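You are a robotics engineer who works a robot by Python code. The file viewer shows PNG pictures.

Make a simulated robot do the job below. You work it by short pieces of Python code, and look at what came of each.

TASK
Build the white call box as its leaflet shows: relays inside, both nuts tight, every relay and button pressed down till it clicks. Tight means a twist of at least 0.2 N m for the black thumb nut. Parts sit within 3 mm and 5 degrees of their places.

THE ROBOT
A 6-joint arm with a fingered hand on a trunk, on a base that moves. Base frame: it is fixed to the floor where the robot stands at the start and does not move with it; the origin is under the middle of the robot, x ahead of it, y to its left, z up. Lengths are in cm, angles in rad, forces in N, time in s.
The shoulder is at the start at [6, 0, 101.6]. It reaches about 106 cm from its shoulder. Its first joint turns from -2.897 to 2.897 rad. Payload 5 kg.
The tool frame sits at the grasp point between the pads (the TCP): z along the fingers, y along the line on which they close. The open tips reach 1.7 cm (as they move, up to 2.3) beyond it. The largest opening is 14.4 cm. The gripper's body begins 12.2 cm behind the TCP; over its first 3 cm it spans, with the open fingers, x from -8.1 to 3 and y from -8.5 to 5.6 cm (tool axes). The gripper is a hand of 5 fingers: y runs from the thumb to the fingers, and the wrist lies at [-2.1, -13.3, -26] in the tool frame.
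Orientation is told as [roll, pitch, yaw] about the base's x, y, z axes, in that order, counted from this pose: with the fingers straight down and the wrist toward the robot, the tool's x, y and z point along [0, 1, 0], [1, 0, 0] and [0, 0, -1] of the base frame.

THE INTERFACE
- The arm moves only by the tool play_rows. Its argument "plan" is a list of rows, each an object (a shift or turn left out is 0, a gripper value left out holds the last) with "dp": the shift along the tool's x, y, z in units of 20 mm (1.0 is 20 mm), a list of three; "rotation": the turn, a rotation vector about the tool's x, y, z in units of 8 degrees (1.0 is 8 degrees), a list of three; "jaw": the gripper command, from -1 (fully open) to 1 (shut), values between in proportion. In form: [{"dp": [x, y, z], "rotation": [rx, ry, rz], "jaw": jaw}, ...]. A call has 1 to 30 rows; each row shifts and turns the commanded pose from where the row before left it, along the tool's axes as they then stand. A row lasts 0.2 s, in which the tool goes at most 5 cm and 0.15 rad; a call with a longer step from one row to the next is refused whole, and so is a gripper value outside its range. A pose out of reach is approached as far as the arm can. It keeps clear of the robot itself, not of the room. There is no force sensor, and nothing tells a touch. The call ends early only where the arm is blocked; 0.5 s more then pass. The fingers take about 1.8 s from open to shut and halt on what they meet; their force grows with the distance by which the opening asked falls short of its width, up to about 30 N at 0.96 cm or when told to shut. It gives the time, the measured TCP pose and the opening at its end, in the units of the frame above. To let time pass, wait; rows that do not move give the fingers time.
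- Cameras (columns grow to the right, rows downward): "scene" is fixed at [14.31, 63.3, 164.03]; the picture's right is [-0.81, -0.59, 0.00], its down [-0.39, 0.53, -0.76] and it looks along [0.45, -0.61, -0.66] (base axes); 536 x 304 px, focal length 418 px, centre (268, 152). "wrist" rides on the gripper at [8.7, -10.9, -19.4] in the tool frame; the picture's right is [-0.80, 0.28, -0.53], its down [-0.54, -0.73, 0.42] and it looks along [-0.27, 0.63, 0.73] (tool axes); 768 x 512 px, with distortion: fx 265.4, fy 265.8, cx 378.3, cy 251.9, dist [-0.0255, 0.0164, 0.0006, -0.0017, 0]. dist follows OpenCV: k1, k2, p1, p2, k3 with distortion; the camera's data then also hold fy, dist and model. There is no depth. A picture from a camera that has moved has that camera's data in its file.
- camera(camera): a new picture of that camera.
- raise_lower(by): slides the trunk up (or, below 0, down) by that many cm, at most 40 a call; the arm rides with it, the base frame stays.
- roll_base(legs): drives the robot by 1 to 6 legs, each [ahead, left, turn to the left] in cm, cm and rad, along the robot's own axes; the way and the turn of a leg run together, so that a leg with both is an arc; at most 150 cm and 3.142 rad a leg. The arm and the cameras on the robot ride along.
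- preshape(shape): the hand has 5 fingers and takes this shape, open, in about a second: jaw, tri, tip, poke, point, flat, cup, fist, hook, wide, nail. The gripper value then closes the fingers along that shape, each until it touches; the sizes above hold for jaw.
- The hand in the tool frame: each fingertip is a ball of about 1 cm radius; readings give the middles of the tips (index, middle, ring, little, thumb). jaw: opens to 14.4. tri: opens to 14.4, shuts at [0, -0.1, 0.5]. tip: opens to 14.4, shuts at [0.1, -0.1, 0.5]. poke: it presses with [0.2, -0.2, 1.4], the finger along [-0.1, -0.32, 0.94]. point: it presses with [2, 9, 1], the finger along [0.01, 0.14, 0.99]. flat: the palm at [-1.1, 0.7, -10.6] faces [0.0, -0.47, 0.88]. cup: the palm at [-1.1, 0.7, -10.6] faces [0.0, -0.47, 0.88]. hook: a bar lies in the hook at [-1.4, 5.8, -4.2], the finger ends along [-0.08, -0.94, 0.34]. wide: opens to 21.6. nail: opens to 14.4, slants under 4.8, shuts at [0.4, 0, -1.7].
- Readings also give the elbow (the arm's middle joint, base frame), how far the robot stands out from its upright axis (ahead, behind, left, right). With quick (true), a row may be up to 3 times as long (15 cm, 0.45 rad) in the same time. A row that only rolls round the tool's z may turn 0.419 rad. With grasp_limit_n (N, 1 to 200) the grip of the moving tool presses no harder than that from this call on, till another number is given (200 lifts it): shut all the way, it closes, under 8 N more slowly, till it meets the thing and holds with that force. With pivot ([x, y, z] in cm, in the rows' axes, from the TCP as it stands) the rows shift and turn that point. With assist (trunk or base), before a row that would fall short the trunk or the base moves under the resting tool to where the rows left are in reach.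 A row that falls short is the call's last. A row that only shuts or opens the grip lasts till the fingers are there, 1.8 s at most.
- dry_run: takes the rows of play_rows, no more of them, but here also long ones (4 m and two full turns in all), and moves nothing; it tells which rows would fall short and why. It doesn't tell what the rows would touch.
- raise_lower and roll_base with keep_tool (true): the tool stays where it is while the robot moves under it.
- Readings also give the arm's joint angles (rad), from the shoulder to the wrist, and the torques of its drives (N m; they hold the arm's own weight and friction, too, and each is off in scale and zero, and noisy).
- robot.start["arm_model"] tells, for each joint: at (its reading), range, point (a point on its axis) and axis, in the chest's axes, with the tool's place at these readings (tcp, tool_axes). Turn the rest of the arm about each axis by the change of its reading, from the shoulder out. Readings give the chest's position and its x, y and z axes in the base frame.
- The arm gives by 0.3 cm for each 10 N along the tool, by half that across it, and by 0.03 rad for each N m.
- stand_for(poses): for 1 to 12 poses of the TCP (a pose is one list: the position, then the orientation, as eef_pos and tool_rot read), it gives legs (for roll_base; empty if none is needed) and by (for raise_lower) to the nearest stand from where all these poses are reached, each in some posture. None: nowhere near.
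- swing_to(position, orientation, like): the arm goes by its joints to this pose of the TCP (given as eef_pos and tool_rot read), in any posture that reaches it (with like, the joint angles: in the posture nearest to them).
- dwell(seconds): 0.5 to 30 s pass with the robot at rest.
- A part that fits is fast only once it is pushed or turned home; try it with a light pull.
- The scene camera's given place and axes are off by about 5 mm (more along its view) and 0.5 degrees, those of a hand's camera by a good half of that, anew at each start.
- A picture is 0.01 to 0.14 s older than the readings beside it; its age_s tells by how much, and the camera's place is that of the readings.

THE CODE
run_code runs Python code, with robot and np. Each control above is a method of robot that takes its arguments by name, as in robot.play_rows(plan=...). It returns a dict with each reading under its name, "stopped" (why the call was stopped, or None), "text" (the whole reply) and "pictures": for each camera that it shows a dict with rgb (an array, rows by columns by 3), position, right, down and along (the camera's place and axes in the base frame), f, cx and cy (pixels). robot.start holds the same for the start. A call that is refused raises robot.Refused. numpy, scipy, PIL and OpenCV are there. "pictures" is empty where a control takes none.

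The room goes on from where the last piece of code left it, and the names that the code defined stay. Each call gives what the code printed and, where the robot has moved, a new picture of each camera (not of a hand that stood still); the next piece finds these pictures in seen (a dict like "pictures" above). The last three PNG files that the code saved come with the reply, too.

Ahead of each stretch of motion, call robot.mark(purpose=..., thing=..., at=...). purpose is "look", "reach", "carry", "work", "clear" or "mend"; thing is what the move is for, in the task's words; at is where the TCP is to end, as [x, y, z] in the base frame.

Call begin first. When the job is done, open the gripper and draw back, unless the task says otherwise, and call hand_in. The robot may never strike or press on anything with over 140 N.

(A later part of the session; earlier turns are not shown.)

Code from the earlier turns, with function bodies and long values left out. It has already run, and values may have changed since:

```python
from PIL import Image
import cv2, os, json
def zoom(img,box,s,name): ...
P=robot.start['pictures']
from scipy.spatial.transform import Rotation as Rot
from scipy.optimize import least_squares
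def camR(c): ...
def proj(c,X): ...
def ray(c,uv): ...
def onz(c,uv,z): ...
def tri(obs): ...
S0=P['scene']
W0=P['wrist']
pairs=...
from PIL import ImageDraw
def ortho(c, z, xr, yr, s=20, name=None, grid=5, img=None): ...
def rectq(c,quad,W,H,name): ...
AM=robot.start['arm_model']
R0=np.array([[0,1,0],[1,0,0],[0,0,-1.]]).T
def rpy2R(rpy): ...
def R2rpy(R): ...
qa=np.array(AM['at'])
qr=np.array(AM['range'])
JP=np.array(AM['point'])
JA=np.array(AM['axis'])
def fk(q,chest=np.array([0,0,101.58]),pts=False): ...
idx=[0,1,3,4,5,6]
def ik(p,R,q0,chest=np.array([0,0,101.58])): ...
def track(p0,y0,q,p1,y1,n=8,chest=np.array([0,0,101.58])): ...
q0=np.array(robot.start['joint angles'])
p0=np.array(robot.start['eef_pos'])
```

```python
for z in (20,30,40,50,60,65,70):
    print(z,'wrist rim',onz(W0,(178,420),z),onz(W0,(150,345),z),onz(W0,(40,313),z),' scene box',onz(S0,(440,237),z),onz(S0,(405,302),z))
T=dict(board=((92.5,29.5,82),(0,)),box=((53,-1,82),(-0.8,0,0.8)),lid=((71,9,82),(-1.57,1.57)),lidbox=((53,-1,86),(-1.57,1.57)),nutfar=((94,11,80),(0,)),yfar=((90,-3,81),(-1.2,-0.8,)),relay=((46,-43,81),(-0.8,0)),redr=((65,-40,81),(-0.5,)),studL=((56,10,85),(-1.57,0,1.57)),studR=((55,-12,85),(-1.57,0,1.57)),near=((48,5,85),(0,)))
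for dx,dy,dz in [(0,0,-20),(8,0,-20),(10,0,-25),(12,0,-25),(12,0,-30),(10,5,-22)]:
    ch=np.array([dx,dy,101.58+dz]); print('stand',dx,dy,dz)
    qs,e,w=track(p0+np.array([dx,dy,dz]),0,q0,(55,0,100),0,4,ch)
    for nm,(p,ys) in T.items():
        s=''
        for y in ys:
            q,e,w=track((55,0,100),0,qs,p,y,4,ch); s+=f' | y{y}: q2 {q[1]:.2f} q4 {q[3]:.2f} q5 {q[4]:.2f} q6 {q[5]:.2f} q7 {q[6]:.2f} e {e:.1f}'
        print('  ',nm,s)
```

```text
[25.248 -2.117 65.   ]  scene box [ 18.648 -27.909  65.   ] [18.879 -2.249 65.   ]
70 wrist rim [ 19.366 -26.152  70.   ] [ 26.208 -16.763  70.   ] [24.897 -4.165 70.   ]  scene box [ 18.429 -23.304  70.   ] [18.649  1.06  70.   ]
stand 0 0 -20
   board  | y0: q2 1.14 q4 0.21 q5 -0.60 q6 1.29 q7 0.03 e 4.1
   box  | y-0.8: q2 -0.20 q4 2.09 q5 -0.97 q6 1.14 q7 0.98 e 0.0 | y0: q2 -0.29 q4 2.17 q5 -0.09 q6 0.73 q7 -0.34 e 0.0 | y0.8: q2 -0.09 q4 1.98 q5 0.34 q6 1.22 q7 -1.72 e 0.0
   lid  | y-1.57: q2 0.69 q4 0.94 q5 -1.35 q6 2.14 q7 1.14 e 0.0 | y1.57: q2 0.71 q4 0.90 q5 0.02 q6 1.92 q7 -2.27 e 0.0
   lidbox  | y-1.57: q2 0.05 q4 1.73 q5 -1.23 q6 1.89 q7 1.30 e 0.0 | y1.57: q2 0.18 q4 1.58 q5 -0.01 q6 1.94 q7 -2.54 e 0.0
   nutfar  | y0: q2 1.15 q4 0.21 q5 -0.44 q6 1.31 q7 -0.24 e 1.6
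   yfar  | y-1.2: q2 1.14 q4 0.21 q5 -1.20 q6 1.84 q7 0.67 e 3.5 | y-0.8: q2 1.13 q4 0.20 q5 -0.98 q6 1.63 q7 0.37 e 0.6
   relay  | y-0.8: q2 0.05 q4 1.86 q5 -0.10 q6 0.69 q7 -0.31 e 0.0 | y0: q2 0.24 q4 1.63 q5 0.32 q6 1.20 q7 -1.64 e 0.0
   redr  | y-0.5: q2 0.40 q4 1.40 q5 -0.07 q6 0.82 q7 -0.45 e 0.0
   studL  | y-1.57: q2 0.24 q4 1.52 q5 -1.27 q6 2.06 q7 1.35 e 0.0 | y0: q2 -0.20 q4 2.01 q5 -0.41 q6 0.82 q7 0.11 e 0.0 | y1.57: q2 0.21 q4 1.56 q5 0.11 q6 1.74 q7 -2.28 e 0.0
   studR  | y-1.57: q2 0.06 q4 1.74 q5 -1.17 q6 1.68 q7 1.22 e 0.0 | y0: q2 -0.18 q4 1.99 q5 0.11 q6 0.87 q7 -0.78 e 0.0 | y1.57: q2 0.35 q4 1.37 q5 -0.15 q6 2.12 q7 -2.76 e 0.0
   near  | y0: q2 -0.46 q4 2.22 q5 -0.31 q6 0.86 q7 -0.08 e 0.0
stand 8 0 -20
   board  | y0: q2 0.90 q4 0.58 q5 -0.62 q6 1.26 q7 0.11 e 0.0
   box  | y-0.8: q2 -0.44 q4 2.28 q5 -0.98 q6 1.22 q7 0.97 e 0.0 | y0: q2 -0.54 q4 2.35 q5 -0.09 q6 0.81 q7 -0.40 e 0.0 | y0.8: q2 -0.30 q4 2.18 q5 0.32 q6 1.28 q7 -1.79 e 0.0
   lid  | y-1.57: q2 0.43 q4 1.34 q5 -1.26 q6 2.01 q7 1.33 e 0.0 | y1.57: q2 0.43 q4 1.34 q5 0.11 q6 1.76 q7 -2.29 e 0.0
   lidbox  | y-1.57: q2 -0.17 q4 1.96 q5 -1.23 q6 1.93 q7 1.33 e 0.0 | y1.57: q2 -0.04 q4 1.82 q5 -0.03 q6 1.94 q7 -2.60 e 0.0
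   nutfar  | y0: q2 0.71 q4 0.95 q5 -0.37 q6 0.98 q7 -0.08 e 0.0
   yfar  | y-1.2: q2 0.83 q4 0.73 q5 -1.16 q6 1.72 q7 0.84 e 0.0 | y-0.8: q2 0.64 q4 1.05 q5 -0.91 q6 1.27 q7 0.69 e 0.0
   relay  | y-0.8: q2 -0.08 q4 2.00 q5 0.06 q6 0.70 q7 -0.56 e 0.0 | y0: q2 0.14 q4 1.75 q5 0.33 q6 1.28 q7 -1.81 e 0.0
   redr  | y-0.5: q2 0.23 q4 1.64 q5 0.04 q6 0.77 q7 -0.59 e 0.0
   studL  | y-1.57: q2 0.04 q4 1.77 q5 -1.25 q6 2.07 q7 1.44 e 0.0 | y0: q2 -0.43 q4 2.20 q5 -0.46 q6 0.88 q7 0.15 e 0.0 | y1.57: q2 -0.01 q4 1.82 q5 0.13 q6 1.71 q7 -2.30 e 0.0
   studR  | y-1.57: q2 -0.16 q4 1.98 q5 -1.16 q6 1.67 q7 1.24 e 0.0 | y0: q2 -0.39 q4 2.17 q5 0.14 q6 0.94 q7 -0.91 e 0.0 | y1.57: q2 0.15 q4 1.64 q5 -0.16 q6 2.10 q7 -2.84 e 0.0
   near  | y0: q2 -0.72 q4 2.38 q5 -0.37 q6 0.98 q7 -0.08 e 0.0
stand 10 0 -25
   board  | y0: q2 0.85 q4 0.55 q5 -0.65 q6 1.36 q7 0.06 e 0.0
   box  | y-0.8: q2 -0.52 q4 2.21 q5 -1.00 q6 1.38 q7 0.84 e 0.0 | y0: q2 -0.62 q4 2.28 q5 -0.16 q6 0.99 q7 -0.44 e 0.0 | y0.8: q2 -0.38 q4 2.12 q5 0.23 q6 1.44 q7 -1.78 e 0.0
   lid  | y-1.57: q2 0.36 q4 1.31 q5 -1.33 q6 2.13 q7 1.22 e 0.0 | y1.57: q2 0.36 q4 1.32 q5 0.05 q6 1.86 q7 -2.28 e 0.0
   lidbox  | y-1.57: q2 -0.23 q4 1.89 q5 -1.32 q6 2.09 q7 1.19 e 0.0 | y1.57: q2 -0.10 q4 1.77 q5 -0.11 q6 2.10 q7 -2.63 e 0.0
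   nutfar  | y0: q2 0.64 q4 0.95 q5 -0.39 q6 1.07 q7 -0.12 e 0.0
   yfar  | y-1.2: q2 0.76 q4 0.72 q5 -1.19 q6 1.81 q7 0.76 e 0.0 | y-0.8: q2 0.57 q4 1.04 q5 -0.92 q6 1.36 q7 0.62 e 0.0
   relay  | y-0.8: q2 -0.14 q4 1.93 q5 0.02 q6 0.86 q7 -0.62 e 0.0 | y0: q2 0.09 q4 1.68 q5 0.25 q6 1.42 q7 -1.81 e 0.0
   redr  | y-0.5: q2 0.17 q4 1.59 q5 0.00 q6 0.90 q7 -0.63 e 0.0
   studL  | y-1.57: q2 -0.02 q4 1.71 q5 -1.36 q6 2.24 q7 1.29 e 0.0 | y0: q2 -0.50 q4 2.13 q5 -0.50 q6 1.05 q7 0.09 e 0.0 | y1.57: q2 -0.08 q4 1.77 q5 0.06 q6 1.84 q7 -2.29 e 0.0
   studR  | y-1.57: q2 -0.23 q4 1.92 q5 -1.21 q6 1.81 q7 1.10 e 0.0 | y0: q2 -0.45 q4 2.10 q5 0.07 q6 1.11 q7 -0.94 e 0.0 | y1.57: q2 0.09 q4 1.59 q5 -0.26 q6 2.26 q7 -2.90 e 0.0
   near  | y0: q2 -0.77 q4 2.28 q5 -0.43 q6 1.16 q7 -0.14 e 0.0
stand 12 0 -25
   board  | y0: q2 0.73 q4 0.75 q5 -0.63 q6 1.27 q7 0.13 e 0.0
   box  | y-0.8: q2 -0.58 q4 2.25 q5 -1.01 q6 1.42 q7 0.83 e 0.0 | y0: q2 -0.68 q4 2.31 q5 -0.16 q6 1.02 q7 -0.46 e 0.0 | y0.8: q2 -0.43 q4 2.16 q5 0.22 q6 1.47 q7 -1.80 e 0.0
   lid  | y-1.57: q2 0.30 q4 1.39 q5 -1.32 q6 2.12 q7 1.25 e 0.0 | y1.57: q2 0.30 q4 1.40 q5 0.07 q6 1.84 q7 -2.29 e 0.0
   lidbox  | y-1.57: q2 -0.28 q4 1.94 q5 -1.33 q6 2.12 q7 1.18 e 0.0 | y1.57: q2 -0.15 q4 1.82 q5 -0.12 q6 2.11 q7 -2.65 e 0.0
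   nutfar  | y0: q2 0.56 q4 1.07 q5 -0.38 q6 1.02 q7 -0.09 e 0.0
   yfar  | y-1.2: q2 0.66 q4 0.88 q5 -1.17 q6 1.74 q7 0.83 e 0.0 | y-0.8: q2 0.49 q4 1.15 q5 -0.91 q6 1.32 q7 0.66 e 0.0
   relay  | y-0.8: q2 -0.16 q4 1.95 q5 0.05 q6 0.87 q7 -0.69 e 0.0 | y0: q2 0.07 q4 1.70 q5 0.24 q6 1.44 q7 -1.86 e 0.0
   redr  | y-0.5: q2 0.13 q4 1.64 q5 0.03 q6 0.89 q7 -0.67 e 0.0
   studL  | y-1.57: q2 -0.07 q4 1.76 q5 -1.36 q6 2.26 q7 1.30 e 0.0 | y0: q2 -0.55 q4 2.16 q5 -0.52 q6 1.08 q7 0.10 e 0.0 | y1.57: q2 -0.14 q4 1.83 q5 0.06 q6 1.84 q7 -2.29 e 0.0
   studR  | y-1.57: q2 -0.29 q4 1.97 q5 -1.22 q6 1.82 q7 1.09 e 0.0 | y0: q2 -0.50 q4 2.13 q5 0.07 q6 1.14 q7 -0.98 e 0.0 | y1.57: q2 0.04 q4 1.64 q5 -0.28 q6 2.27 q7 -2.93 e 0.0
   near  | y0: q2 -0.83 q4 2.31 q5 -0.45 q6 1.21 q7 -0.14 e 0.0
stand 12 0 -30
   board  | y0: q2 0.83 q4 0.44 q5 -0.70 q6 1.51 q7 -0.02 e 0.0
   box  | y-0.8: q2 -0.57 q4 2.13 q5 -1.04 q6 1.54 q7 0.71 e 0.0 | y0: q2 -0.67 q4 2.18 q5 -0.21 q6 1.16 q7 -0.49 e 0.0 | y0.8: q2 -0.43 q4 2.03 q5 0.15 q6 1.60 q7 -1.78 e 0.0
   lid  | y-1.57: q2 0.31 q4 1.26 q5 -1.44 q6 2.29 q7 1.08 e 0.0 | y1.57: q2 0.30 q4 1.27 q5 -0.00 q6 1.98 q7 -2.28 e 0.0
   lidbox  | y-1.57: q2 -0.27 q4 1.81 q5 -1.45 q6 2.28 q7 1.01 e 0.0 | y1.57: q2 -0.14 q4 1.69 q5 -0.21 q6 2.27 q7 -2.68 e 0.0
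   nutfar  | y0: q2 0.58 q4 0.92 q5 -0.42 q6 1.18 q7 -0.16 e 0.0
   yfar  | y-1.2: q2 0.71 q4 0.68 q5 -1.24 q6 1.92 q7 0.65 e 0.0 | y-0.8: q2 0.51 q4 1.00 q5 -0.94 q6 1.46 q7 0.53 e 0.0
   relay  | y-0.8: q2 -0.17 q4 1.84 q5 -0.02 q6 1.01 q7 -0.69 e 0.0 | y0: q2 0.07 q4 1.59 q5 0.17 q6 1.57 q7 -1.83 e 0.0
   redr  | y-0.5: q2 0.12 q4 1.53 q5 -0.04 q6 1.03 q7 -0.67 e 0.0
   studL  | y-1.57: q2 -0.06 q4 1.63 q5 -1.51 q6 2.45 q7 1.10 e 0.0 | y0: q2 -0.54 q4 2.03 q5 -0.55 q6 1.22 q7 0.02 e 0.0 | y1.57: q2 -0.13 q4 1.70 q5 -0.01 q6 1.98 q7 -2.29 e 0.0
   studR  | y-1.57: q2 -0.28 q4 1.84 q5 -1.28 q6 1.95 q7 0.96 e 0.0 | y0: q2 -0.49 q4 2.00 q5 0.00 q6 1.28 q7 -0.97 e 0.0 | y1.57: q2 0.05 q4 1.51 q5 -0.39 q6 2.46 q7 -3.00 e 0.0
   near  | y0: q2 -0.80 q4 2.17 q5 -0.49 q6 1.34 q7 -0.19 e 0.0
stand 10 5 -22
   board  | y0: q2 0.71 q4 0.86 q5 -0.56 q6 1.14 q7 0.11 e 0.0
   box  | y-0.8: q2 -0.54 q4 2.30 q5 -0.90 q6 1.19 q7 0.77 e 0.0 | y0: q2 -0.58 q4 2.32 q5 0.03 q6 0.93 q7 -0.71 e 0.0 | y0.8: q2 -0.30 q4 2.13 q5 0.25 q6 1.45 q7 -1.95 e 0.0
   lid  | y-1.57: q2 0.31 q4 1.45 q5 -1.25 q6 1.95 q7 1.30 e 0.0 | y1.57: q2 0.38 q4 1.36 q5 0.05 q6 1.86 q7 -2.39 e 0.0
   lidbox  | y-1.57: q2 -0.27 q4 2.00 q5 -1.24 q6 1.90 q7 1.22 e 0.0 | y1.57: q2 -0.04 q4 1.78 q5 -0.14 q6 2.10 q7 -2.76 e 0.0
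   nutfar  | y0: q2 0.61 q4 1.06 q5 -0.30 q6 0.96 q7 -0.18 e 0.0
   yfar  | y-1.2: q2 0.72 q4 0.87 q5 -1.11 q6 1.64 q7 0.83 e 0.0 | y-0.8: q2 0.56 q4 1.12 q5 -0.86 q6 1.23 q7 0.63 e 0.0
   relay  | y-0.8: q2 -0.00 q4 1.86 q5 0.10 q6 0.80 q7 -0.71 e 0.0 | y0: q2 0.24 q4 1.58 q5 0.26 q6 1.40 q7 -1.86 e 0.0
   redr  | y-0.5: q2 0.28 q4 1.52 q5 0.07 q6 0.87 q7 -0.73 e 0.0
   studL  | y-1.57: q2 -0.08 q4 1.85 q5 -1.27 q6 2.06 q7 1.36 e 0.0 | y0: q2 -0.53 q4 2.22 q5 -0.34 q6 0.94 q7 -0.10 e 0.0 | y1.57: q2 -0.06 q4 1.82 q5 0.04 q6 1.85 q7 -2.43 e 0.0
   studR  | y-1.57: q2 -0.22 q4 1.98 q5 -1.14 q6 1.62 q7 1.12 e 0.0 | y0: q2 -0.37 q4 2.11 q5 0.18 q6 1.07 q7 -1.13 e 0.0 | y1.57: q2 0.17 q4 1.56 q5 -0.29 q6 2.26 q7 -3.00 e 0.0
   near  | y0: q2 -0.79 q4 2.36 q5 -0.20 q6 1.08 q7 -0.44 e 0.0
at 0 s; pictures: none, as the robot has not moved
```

```python
LOG=[]
def show(r):
    print('t',r['t'],'pos',r['eef_pos'],'rot',r['tool_rot'],'gap',r['finger_gap'],'stopped',r['stopped'])
robot.mark(purpose='reach',thing='green circuit board',at=[92.5,29.5,82])
r=robot.roll_base(legs=[[11,2,0]]); show(r)
r=robot.raise_lower(by=-22,keep_tool=True); show(r)
r=robot.preshape(shape='tip'); print(r['text'])
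```

```text
t 1.5 pos [43.14, -32.46, 103.45] rot [0.0, 0.0, 0.004] gap 14.38 stopped None
t 5.2 pos [43.18, -32.51, 103.71] rot [0.0, 0.0, 0.004] gap 14.38 stopped None
t: 6.0
eef_pos: [43.17, -32.51, 103.69]
tool_rot: [0.0, 0.0, 0.002]
finger_gap: 13.99
shape: tip
fingertips: [[0.07, 7.68, 0.6], [-1.07, -0.45, -6.23], [-3.58, -1.05, -7.19], [-5.12, -1.29, -7.89], [0.03, -8.37, 0.35]]
joint angles: [1.236, -0.103, 0.0, 1.415, -0.019, 1.925, -1.773]
joint torques: [0.05, -15.75, -0.17, -15.34, 2.15, 0.15, -0.08]
elbow: [16.81, 2.01, 115.2]
trunk travel left (down, up): [-20.5, 38.5]
robot x, y, heading: [10.96, 2.31, 0.005]
stands out: [41.1, 31.9, 31.9, 43.6]
chest position: [10.81, 2.15, 79.81]
chest axes: [[1.0, 0.0035, 0.0], [-0.0035, 1.0, 0.0004], [0.0, -0.0004, 1.0]]
at 6 s; pictures: scene, wrist
```

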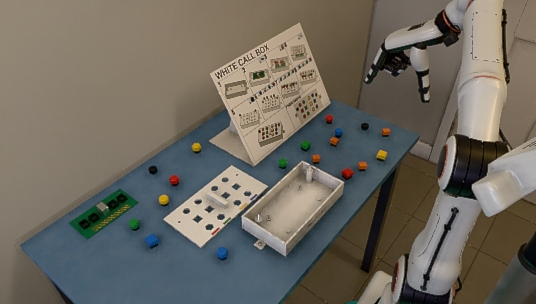

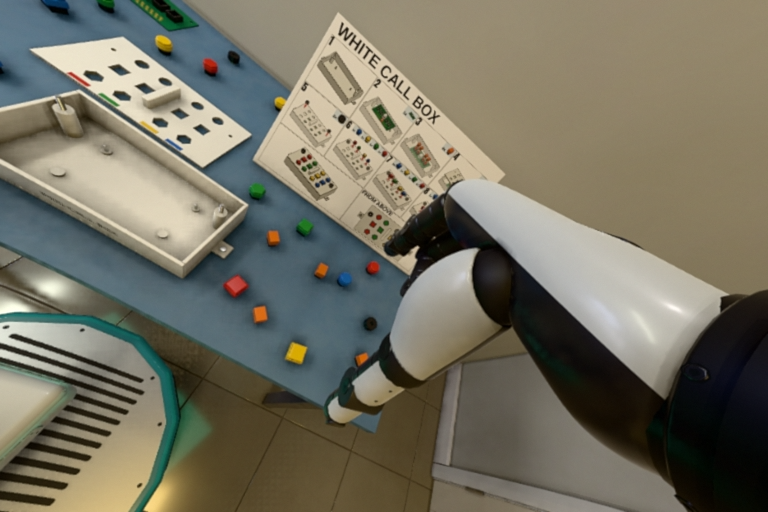

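```python
import pickle
class St: pass
G=St(); G.r=r; G.p=np.array(r['eef_pos']); G.R=rpy2R([0,0,0.002]); G.jaw=-1.0
VIEWS={}
def jaw_of(gap): return float(np.clip(1-gap/7.2,-1,1))
def Ry(yaw,pitch=0,roll=0): return rpy2R([roll,pitch,yaw])
def meas(r=None):
    r=r or G.r; return np.array(r['eef_pos']),rpy2R(r['tool_rot'])
def rows_from(poses,jaws):
    p,R=G.p.copy(),G.R.copy(); rows=[]
    for (pn,Rn),j in zip(poses,jaws):
        row={'dp':(R.T@(pn-p)/2).tolist(),'rotation':(Rot.from_matrix(R.T@Rn).as_rotvec()/np.radians(8)).tolist()}
        if j is not None: row['jaw']=float(j)
        rows.append(row); p,R=pn,Rn
    return rows
def play(poses,jaws,verbose=True,**kw):
    for i in range(0,len(poses),30):
        ps,js=poses[i:i+30],jaws[i:i+30]
        r=robot.play_rows(plan=rows_from(ps,js),**kw)
        G.r=r; G.p,G.R=ps[-1][0].copy(),ps[-1][1].copy()
        for j in js:
            if j is not None: G.jaw=j
        if r['stopped']:
            print('STOPPED',r['text']); raise RuntimeError('stopped')
    if verbose: rep()
    return r
def rep():
    r=G.r; p,R=meas()
    print(f"t{r['t']} pos",p,'rpy',np.array(r['tool_rot']),'err',p-G.p,'gap',r['finger_gap'],'tips',r['fingertips'][0],r['fingertips'][4])
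def path(wps,v=4.0,w=0.12,blend=3.0,jaw=None,jspan=(0,0.8),ramp=2):
    # wps: list of (p,R); corners rounded; eased speed
    pts=[(G.p.copy(),G.R.copy())]+[(np.array(p,float),R) for p,R in wps]
    Rb=pts[0][1]
    V=[np.r_[p,Rot.from_matrix(R@Rb.T).as_rotvec()*(v/w)] for p,R in pts]
    D=[V[0]]
    for i in range(1,len(V)-1):
        a,b,c=V[i-1],V[i],V[i+1]
        la,lc=np.linalg.norm((b-a)[:3]),np.linalg.norm((c-b)[:3])
        a1=b+(a-b)*min(0.5,blend/max(la,1e-6)); c1=b+(c-b)*min(0.5,blend/max(lc,1e-6))
        for s in np.linspace(0,1,9): D.append((1-s)**2*a1+2*s*(1-s)*b+s*s*c1)
    D.append(V[-1]); D=np.array(D)
    dd=np.diff(D,axis=0); L=np.r_[0,np.cumsum(np.maximum(np.linalg.norm(dd[:,:3],axis=1),np.linalg.norm(dd[:,3:],axis=1))+1e-9)]
    n=1
    while True:
        sp=np.array([min(1,(k+1)/(ramp+1),(n-k)/(ramp+1)) for k in range(n)])
        if sp.sum()*v>=L[-1]: break
        n+=1
    ss=np.cumsum(sp)/sp.sum(); poses=[];jaws=[]
    for k,s in enumerate(ss):
        x=np.array([np.interp(s*L[-1],L,D[:,i]) for i in range(6)])
        poses.append((x[:3],Rot.from_rotvec(x[3:]*(w/v)).as_matrix()@Rb))
        if jaw is None: jaws.append(None)
        else:
            f=np.clip(((k+1)/n-jspan[0])/(jspan[1]-jspan[0]),0,1); jaws.append(G.jaw+(jaw-G.jaw)*f)
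    return poses,jaws
def go(wps,v=4.0,w=0.12,blend=3.0,gap=None,jspan=(0,0.8),ramp=2,verbose=True,**kw):
    poses,jaws=path(wps,v,w,blend,None if gap is None else jaw_of(gap),jspan,ramp)
    return play(poses,jaws,verbose,**kw)
def snap(name,cam='wrist'):
    r=robot.camera(camera=cam); c=r['pictures'][cam]
    c['rd']={k:v for k,v in r.items() if k not in('pictures','text')}
    VIEWS[name]=c; return c
def save(c,name,s=2,box=None):
    h,w=c['rgb'].shape[:2]; zoom(c['rgb'],box or (0,0,w,h),s,name)
c=snap('a0'); print(c['rd'].keys())
go([((57,-13,95),Ry(0))],gap=7); snap('a1')
print(G.r['pictures'].keys())
go([((74,8,93),Ry(0))],gap=5); snap('a2')
save(VIEWS['a1'],'s.png');save(VIEWS['a2'],'w.png')
```

```text
dict_keys(['stopped', 'taken'])
t8.3 pos [ 57.04 -12.97  94.78] rpy [-0.002  0.002  0.004] err [ 0.04  0.03 -0.22] gap 6.47 tips [-0.01, 4.25, 0.51] [0.02, -4.42, 0.37]
dict_keys([])
t11.2 pos [74.04  8.06 93.02] rpy [0.    0.    0.004] err [0.04 0.06 0.02] gap 5.06 tips [-0.04, 3.44, 0.48] [-0.03, -3.77, 0.47]
at 11 s; pictures: scene, wrist, s.png, w.png
```

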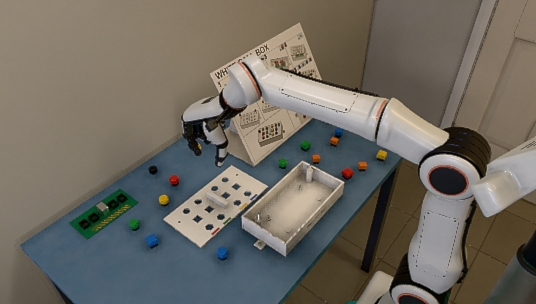

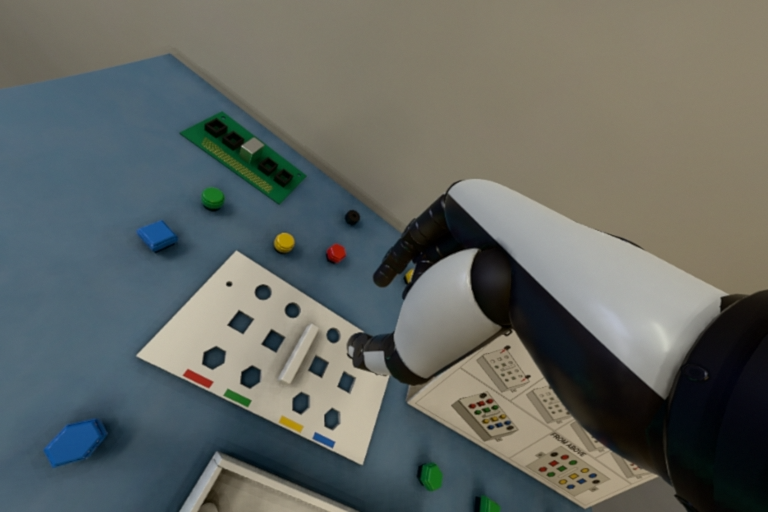

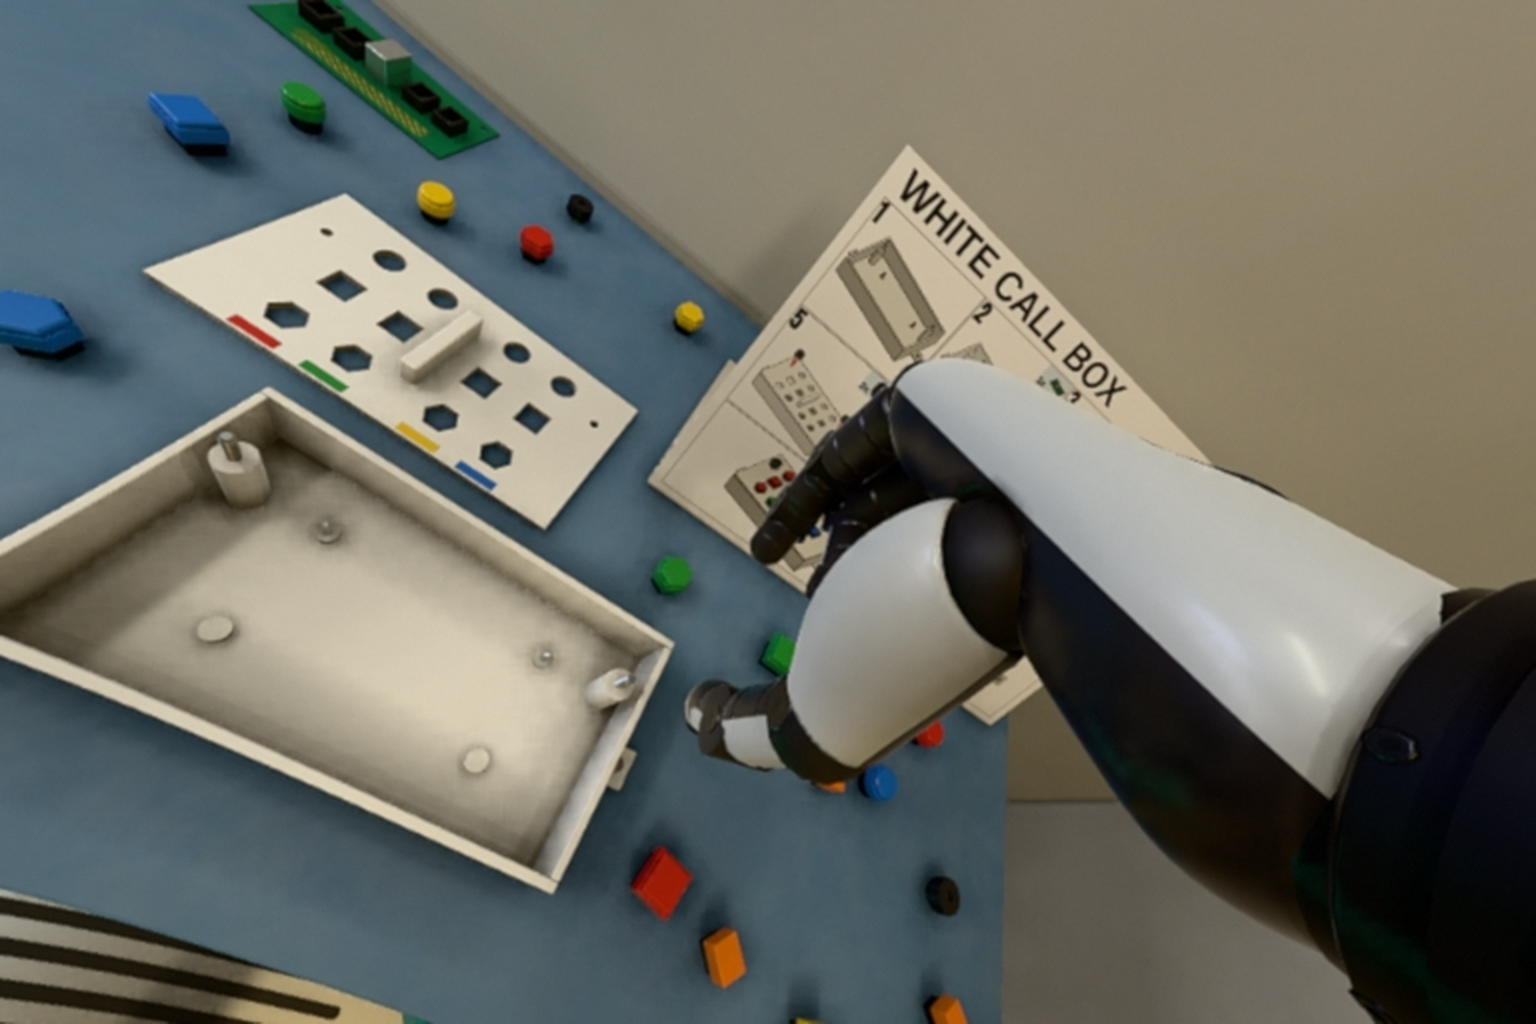

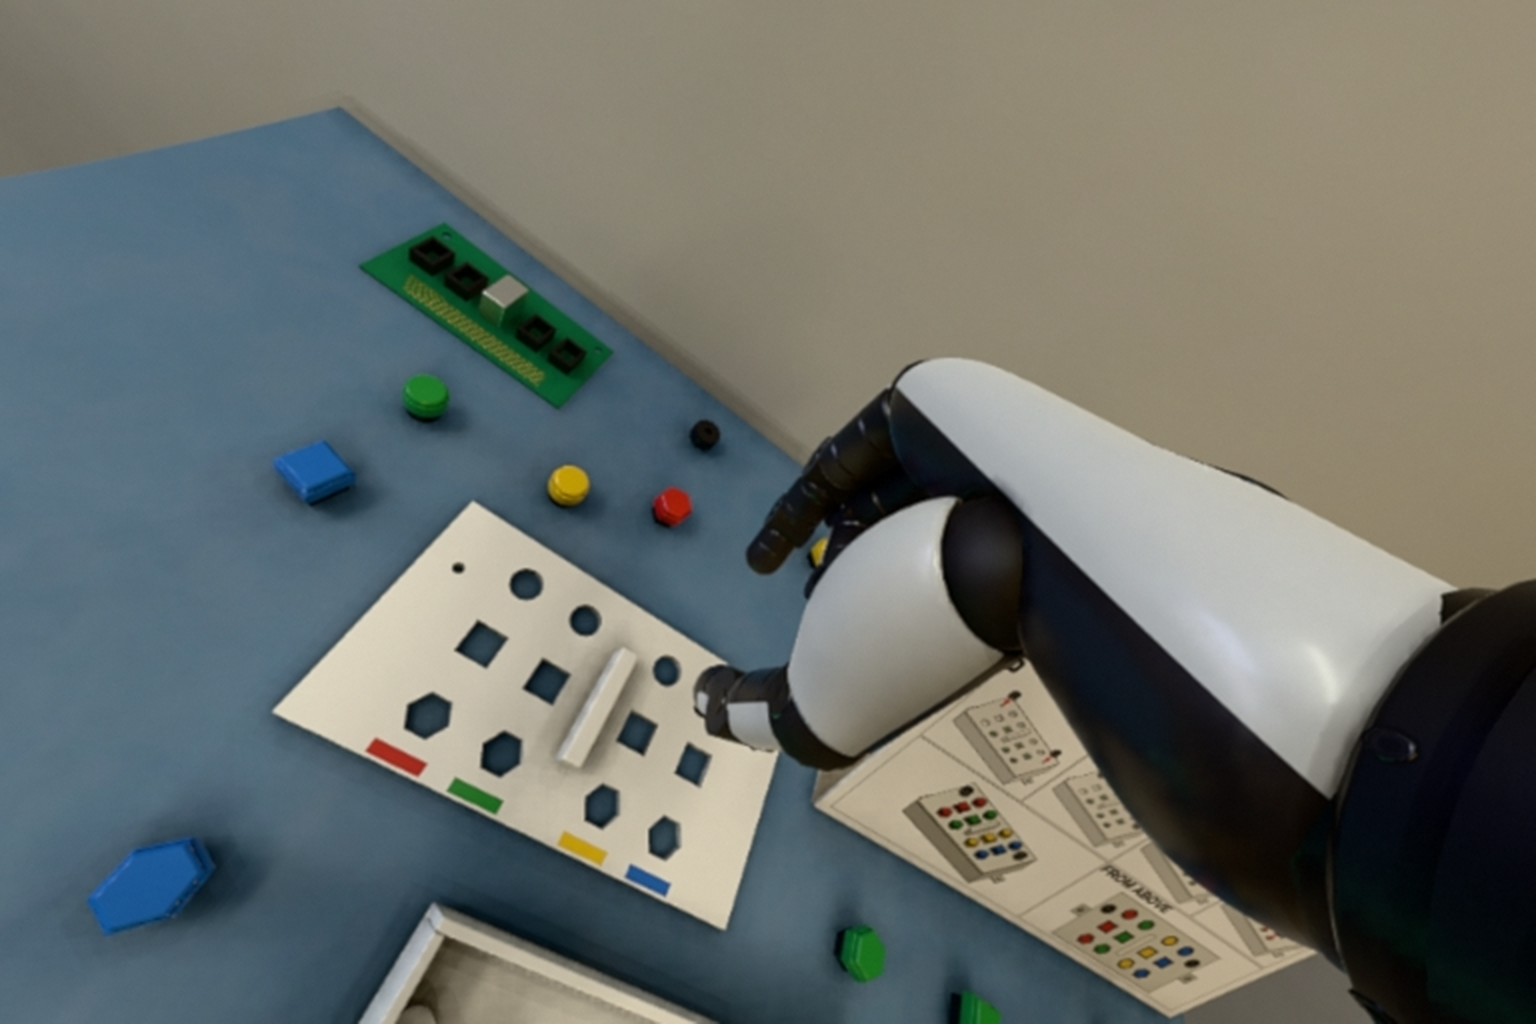

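```python
VIEWS['w0']=W0; VIEWS['s0']=S0
for k in ('w0','a0','a1','a2'): print(k,VIEWS[k]['position'],VIEWS[k]['right'],VIEWS[k]['along'],VIEWS[k]['age_s'])
a0,a1,a2=VIEWS['a0'],VIEWS['a1'],VIEWS['a2']
h2=lambda p:np.array(p)/2-0.5
for k,(u,v) in {'lid nl':((143,271),(273,712)),'lid fl':((346,194),(473,501)),'lid nr':((545,528),(725,930)),'hole L':((326,232),(458,568)),'box fl':((267,388),(437,904)),'board nl':((248,5),(359,266)),'board nr':((440,159),(558,408)),'board fr':((499,135),(613,352)),'leaf bl':((648,482),(812,803))}.items():
    print(k,*tri([(a1,h2(u)),(a2,h2(v))]))
print('table corner',onz(a2,h2((340,107)),78.5), onz(a2,h2((800,466)),78.5))
# room corner line
def plane2(c,u1,u2):
    n=np.cross(ray(c,u1),ray(c,u2)); return n/np.linalg.norm(n),c['position']
n1,c1=plane2(S0,np.array((1128,2))/3,np.array((1076,320))/3); n2,c2=plane2(a1,h2((1012,800)),h2((1112,800)))
print(n1,n2)
for z in (50,80): print(np.linalg.solve(np.array([n1[:2],n2[:2]]),[n1@c1-n1[2]*z,n2@c2-n2[2]*z]))
ortho(a2,78.8,(60,102),(-10,42),26,'s.png');ortho(a1,78.8,(40,82),(-20,32),26,'w.png');
```

```text
w0 [ 21.19 -25.83 122.9 ] [ 0.282 -0.797  0.534] [ 0.627 -0.268 -0.732] 0.114
a0 [ 32.24 -23.77 122.99] [ 0.286 -0.795  0.534] [ 0.628 -0.266 -0.732] 0.127
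a1 [ 46.13  -4.26 114.31] [ 0.288 -0.795  0.534] [ 0.626 -0.266 -0.733] 0.125
a2 [ 63.15  16.94 112.35] [ 0.286 -0.795  0.535] [ 0.627 -0.267 -0.732] 0.123
lid nl [65.057 23.053 78.553] [array([1.4, 0.1]), array([-1.5,  0.5])]
lid fl [78.936 22.423 78.727] [array([ 0.4, -0. ]), array([-0.4,  0.1])]
lid nr [63.92  -3.179 78.524] [array([ 0.2, -0.1]), array([-0.3,  0.2])]
hole L [74.832 20.648 78.731] [array([ 0.5, -0. ]), array([-0.5,  0.2])]
box fl [61.02  12.641 81.912] [array([ 1. , -0.1]), array([-1.1,  0.7])]
board nl [89.341 37.579 78.825] [array([0.4, 0. ]), array([-0.4,  0. ])]
board nr [89.092 22.197 78.306] [array([-0.2,  0. ]), array([ 0.2, -0.1])]
board fr [97.107 21.761 78.48 ] [array([ 0., -0.]), array([-0.,  0.])]
leaf bl [72.457 -7.699 78.012] [array([ 0.1, -0.1]), array([-0.1,  0.1])]
table corner [101.485  48.161  78.5  ] [99.315  2.008 78.5  ]
[ 0.929  0.371 -0.007] [-0.939 -0.344 -0.012]
[ 118.471 -199.492]
[ 111.371 -181.168]
at 11 s; pictures: s.png, w.png
```

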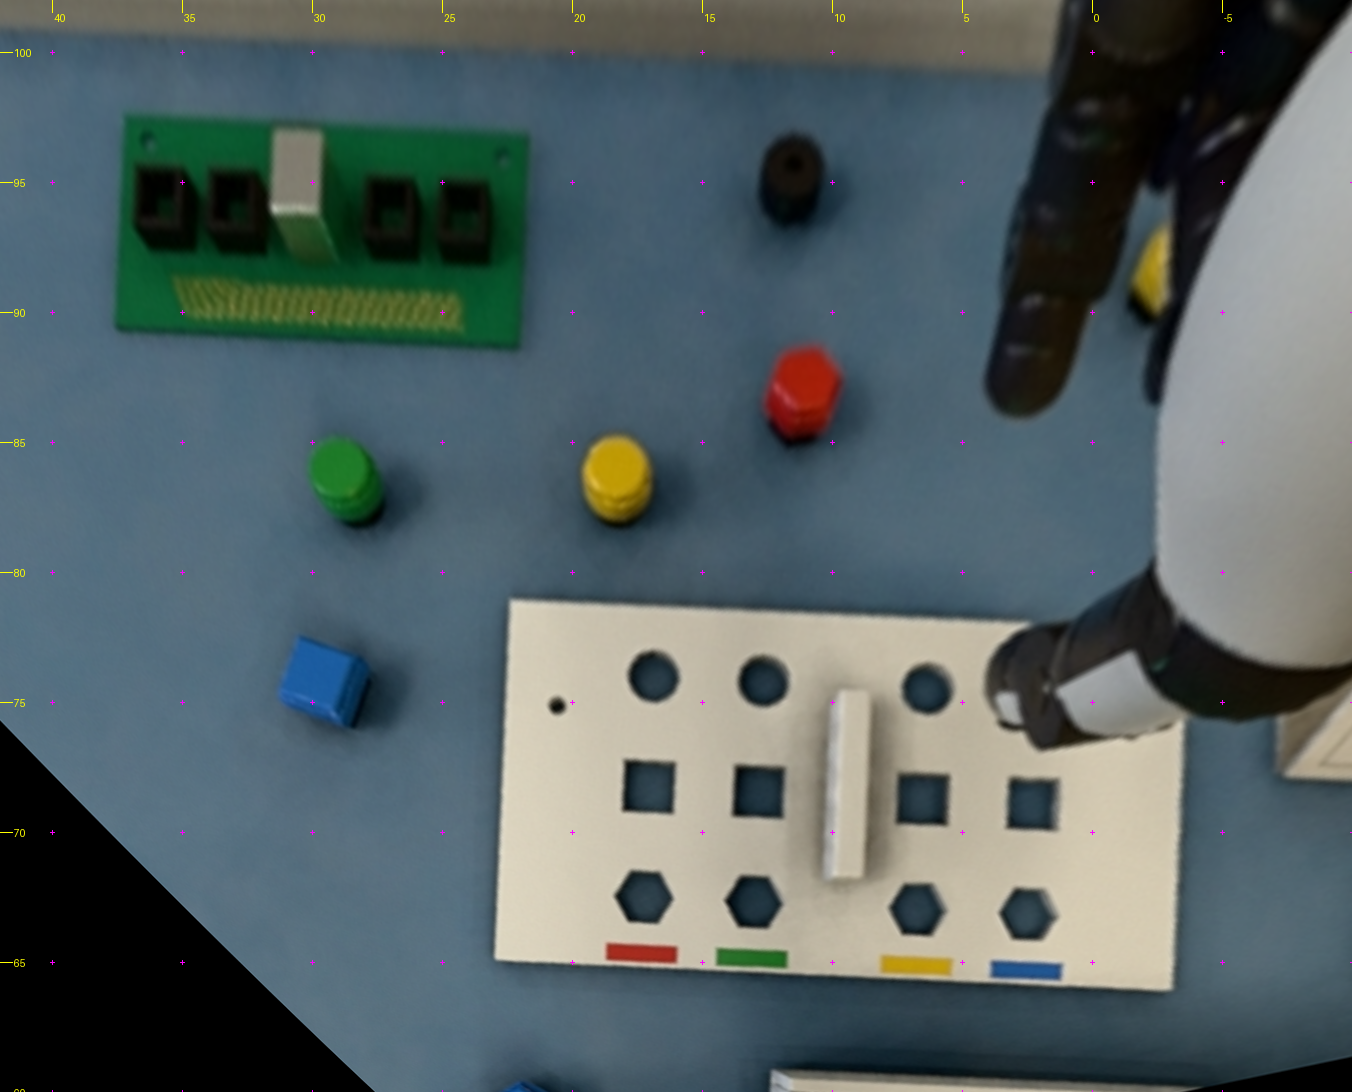

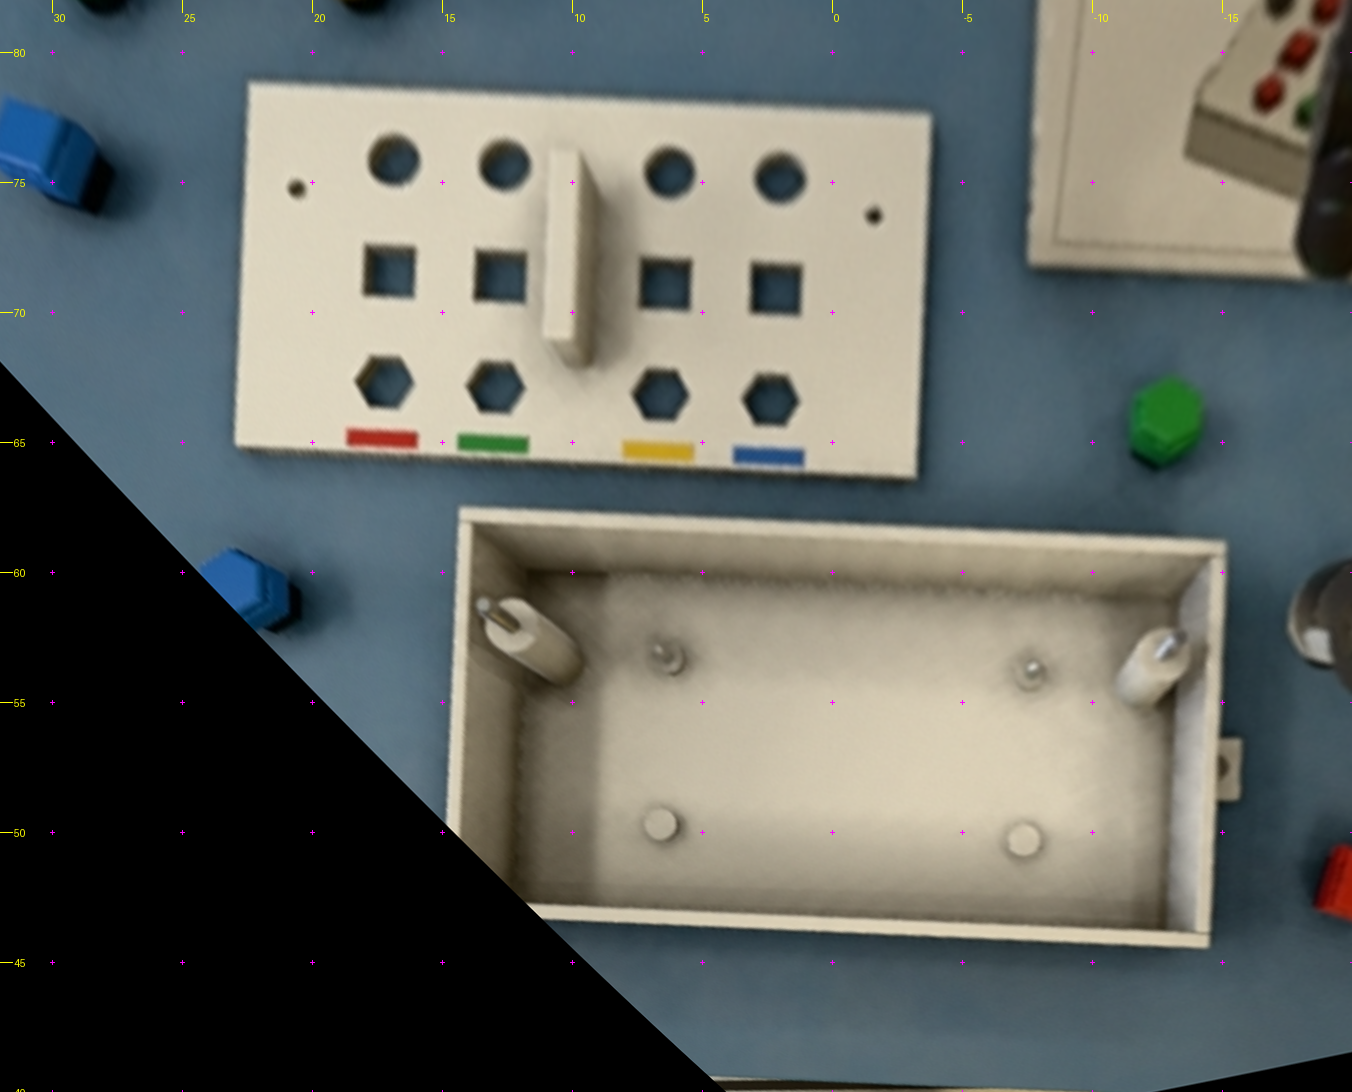

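```python
print(a2['rd'])
print(a2['position'],a2['right'],a2['along'])
print(seen['wrist']['position'],seen['wrist']['right'],seen['wrist']['along'])
for i in range(3):
    c=snap('tmp'); print(c['position'],c['right'],c['along'],c['age_s'],np.abs(c['rgb'].astype(float)-a2['rgb']).mean(),c['rd'])
print(G.r['text'])
print(open('now.json').read()[:1500])
print(sorted(os.listdir('pics')))
```

```text
{'stopped': None, 'taken': ''}
[ 63.15  16.94 112.35] [ 0.286 -0.795  0.535] [ 0.627 -0.267 -0.732]
[ 63.15  16.94 112.35] [ 0.286 -0.795  0.535] [ 0.627 -0.267 -0.732]
[ 63.15  16.94 112.35] [ 0.286 -0.795  0.535] [ 0.627 -0.267 -0.732] 0.123 3.59098137749566 {'stopped': None, 'taken': ''}
[ 63.15  16.94 112.35] [ 0.286 -0.795  0.535] [ 0.627 -0.267 -0.732] 0.123 5.190972222222222 {'stopped': None, 'taken': ''}
[ 63.15  16.94 112.35] [ 0.286 -0.795  0.535] [ 0.627 -0.267 -0.732] 0.123 6.024031745062934 {'stopped': None, 'taken': ''}
t: 11.2
eef_pos: [74.04, 8.06, 93.02]
tool_rot: [0.0, 0.0, 0.004]
finger_gap: 5.06
shape: tip
fingertips: [[-0.04, 3.44, 0.48], [-1.18, -0.61, -6.68], [-3.43, -0.95, -7.81], [-5.14, -1.08, -8.76], [-0.03, -3.77, 0.47]]
joint angles: [-0.084, -0.031, 0.0, 1.606, -0.354, 1.08, -0.187]
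joint torques: [-0.22, -19.72, 0.4, -18.34, -0.11, -2.13, 0.05]
elbow: [19.47, 2.19, 115.35]
joints allow a turn about the tool's z of: [1.745, -1.92]
trunk travel left (down, up): [-20.5, 38.5]
robot x, y, heading: [10.96, 2.31, 0.005]
stands out: [70.1, 31.9, 31.9, 31.9]
chest position: [10.92, 2.18, 79.88]
chest axes: [[1.0, 0.0035, -0.0007], [-0.0035, 1.0, -0.0005], [0.0007, 0.0005, 1.0]]
{"scene": "pics/011_scene", "wrist": "pics/011_wrist"}
['000_scene.json', '000_scene.png', '000_wrist.json', '000_wrist.png', '001_scene.json', '001_scene.png', '001_wrist.json', '001_wrist.png', '005_scene.json', '005_scene.png', '005_wrist.json', '005_wrist.png', '006_wrist.json', '006_wrist.png', '008_wrist.json', '008_wrist.png', '010_wrist.json', '010_wrist.png', '011_scene.json', '011_scene.png', '011_wrist.json', '011_wrist.png', '012_wrist.json', '012_wrist.png', '013_wrist.json', '013_wrist.png', '014_wrist.json', '014_wrist.png']
at 11 s; pictures: none, as the robot has not moved
```

```python
from scipy.ndimage import map_coordinates, gaussian_filter
def snap(name,cam='wrist',n=4):
    ims=[]
    for i in range(n):
        r=robot.camera(camera=cam); c=r['pictures'][cam]; ims.append(c['rgb'].astype(np.float32))
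    c=dict(c); m=np.mean(ims,0); c['rgb']=np.clip(m+0.5,0,255).astype(np.uint8); c['fl']=m
    c['rd']={k:v for k,v in G.r.items() if k not in('pictures','text')}; c['cmd']=(G.p.copy(),G.R.copy())
    VIEWS[name]=c; return c
a2=snap('a2')
def adj(c,d):
    # d: shift (cm) and turn (rad) in the camera's own axes
    R=camR(c); R2=Rot.from_rotvec(d[3:]).as_matrix().T@R
    o=dict(c); o['position']=c['position']+R.T@d[:3]; o['right'],o['down'],o['along']=R2; return o
def Rz(a): return np.array([[np.cos(a),-np.sin(a),0],[np.sin(a),np.cos(a),0],[0,0,1.]])
def seg(a,b,n,m=0.12):
    a=np.array(a,float);b=np.array(b,float); s=np.linspace(m,1-m,n)[:,None]; t=(b-a)/np.linalg.norm(b-a)
    return np.hstack([a+(b-a)*s,np.tile(t,(n,1))])
def poly(vs,n,m=0.2): return np.vstack([seg(vs[i],vs[(i+1)%len(vs)],n,m) for i in range(len(vs))])
def circ(c,r,n,a0=0,a1=2*np.pi):
    a=a0+(a1-a0)*(np.arange(n)+0.5)/n; z=np.zeros(n)
    return np.hstack([np.array(c,float)+r*np.c_[np.cos(a),np.sin(a),z],np.c_[-np.sin(a),np.cos(a),z]])
def rect(c,lx,ly,n,m=0.2):
    x,y,z=c; return poly([(x-lx/2,y-ly/2,z),(x+lx/2,y-ly/2,z),(x+lx/2,y+ly/2,z),(x-lx/2,y+ly/2,z)],n,m)
def ngon(c,af,N,a,n,m=0.25):
    r=af/2/np.cos(np.pi/N); return poly([(c[0]+r*np.cos(a+(2*k+1)*np.pi/N),c[1]+r*np.sin(a+(2*k+1)*np.pi/N),c[2]) for k in range(N)],n,m)
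def place(E,t,R): return np.hstack([E[:,:3]@R.T+t,E[:,3:]@R.T])
def chan(c,kind='rgb'):
    key='_'+kind
    if key not in c:
        im=c.get('fl',c['rgb']).astype(np.float32)
        im=255*(im/255)**1.0
        c[key]=gaussian_filter(im,(0.5,0.5,0))
    return c[key]
def find(c,E,rng=2.5,thr=6,wv=None,pol=0,mask=None,img=None):
    # returns ok, measured uv, normal. For ccw outlines seen from above the normal points outward.
    uv=proj(c,E[:,:3]); t=proj(c,E[:,:3]+0.01*E[:,3:])-uv; t/=np.linalg.norm(t,axis=1,keepdims=True)+1e-12
    n=np.c_[-t[:,1],t[:,0]]
    s=np.arange(-rng-0.5,rng+0.51,0.25); im=chan(c) if img is None else img; H,W=im.shape[:2]
    pr=0
    for o in (-0.7,0,0.7):
        q=uv[:,None]+s[None,:,None]*n[:,None]+o*t[:,None]
        pr=pr+np.stack([cv2.remap(im[...,k],q[...,0].astype(np.float32),q[...,1].astype(np.float32),cv2.INTER_CUBIC) for k in range(3)],-1)/3
    d=(pr[:,4:]-pr[:,:-4]); ss=s[2:-2]
    if wv is None: g=np.linalg.norm(d,axis=-1)/1.732
    else:
        g=d@np.array(wv,float); pol=np.broadcast_to(pol,(len(E),))[:,None]; g=np.where(pol==0,np.abs(g),g*pol)
    k=np.argmax(g,1); ok=(k>0)&(k<len(ss)-1); kk=np.clip(k,1,len(ss)-2); i=np.arange(len(E))
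    g0,g1,g2=g[i,kk-1],g[i,kk],g[i,kk+1]
    off=ss[kk]+0.25*np.clip(0.5*(g0-g2)/(g0-2*g1+g2-1e-9),-1,1)
    ok&=(g1>thr)&(uv[:,0]>4)&(uv[:,0]<W-5)&(uv[:,1]>4)&(uv[:,1]<H-5)
    q=(E[:,:3]-c['position'])@camR(c).T; ok&=(q[:,2]>1)&(np.abs(q[:,0]/q[:,2])<1.7)&(np.abs(q[:,1]/q[:,2])<1.2)
    if mask is not None: ok&=~mask[np.clip(uv[:,1],0,H-1).astype(int),np.clip(uv[:,0],0,W-1).astype(int)]
    return ok,uv+off[:,None]*n,n
HM=np.zeros((512,768),np.uint8)
cv2.fillPoly(HM,[np.int32([(368,285),(372,260),(405,220),(445,175),(480,172),(768,270),(768,512),(660,512),(650,470),(570,410),(512,338),(470,365),(425,396),(385,392),(340,378),(338,330),(390,325),(398,295)])],1); HM=HM.astype(bool)
def overlay(c,Es,name,s=6,pad=15,box=None,col=(255,0,255),gam=1.0):
    if not isinstance(Es,list): Es=[Es]
    uvs=[proj(c,E[:,:3]) for E in Es]; uv=np.vstack(uvs); H,W=c['rgb'].shape[:2]
    if box is None: box=(max(0,int(uv[:,0].min()-pad)),max(0,int(uv[:,1].min()-pad)),min(W,int(uv[:,0].max()+pad)),min(H,int(uv[:,1].max()+pad)))
    s=min(s,1500/(box[2]-box[0]),1200/(box[3]-box[1]))
    im=(255*(c.get('fl',c['rgb']).clip(0,255)/255.)**gam).astype(np.uint8)
    I=Image.fromarray(im).resize((int((box[2]-box[0])*s),int((box[3]-box[1])*s)),Image.BICUBIC,box=box); d=ImageDraw.Draw(I)
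    for uv,cl in zip(uvs,[col,(0,255,255),(255,255,0),(255,255,255)]*5):
        for u,v in uv:
            x=(u+0.5-box[0])*s;y=(v+0.5-box[1])*s; d.ellipse([x-1.2,y-1.2,x+1.2,y+1.2],fill=cl)
    if name: I.save(name)
    return I
def lidE(g):
    L,Wd,c1,c2,rw,hs,su,sv,sd,stv,stl,stw=g
    E=[rect((0,0,0),Wd,L,16,0.04)]; pol=[-np.ones(64)]
    for u in (c2,c1,-c1,-c2):
        E+=[circ((rw,u,0),hs/2,12),ngon((0,u,0),hs,4,0,3),ngon((-rw,u,0),hs,6,0,2,0.33),rect((stv,u,0.01),stw,stl,3,0.3)[[3,4,5,6,7,8,9,10,11,0,1,2]][[1,3,4,5,7,9,10,11]]]; pol+=[np.ones(44)]
    E+=[circ((sv,su,0),sd/2,8),circ((sv,-su,0),sd/2,8)]; pol+=[np.ones(16)]
    return np.vstack(E),np.concatenate(pol)
lg=np.array([26,14,3.15,7.35,4.2,2.0,11.1,2.9,0.7,-6.3,2.7,0.65]); lp=np.array([71.3,9.6,78.7,-0.046])
names=['w0','a0','a1','a2']; MC=np.zeros(6); VD={k:np.zeros(6) for k in names}
def cam(k): return adj(VIEWS[k],MC+VD.get(k,0))
for k in names: overlay(cam(k),place(lidE(lg)[0],lp[:3],Rz(lp[3])),f'o_{k}.png')
```

```text
at 11 s; pictures: o_a0.png, o_a1.png, o_a2.png
```

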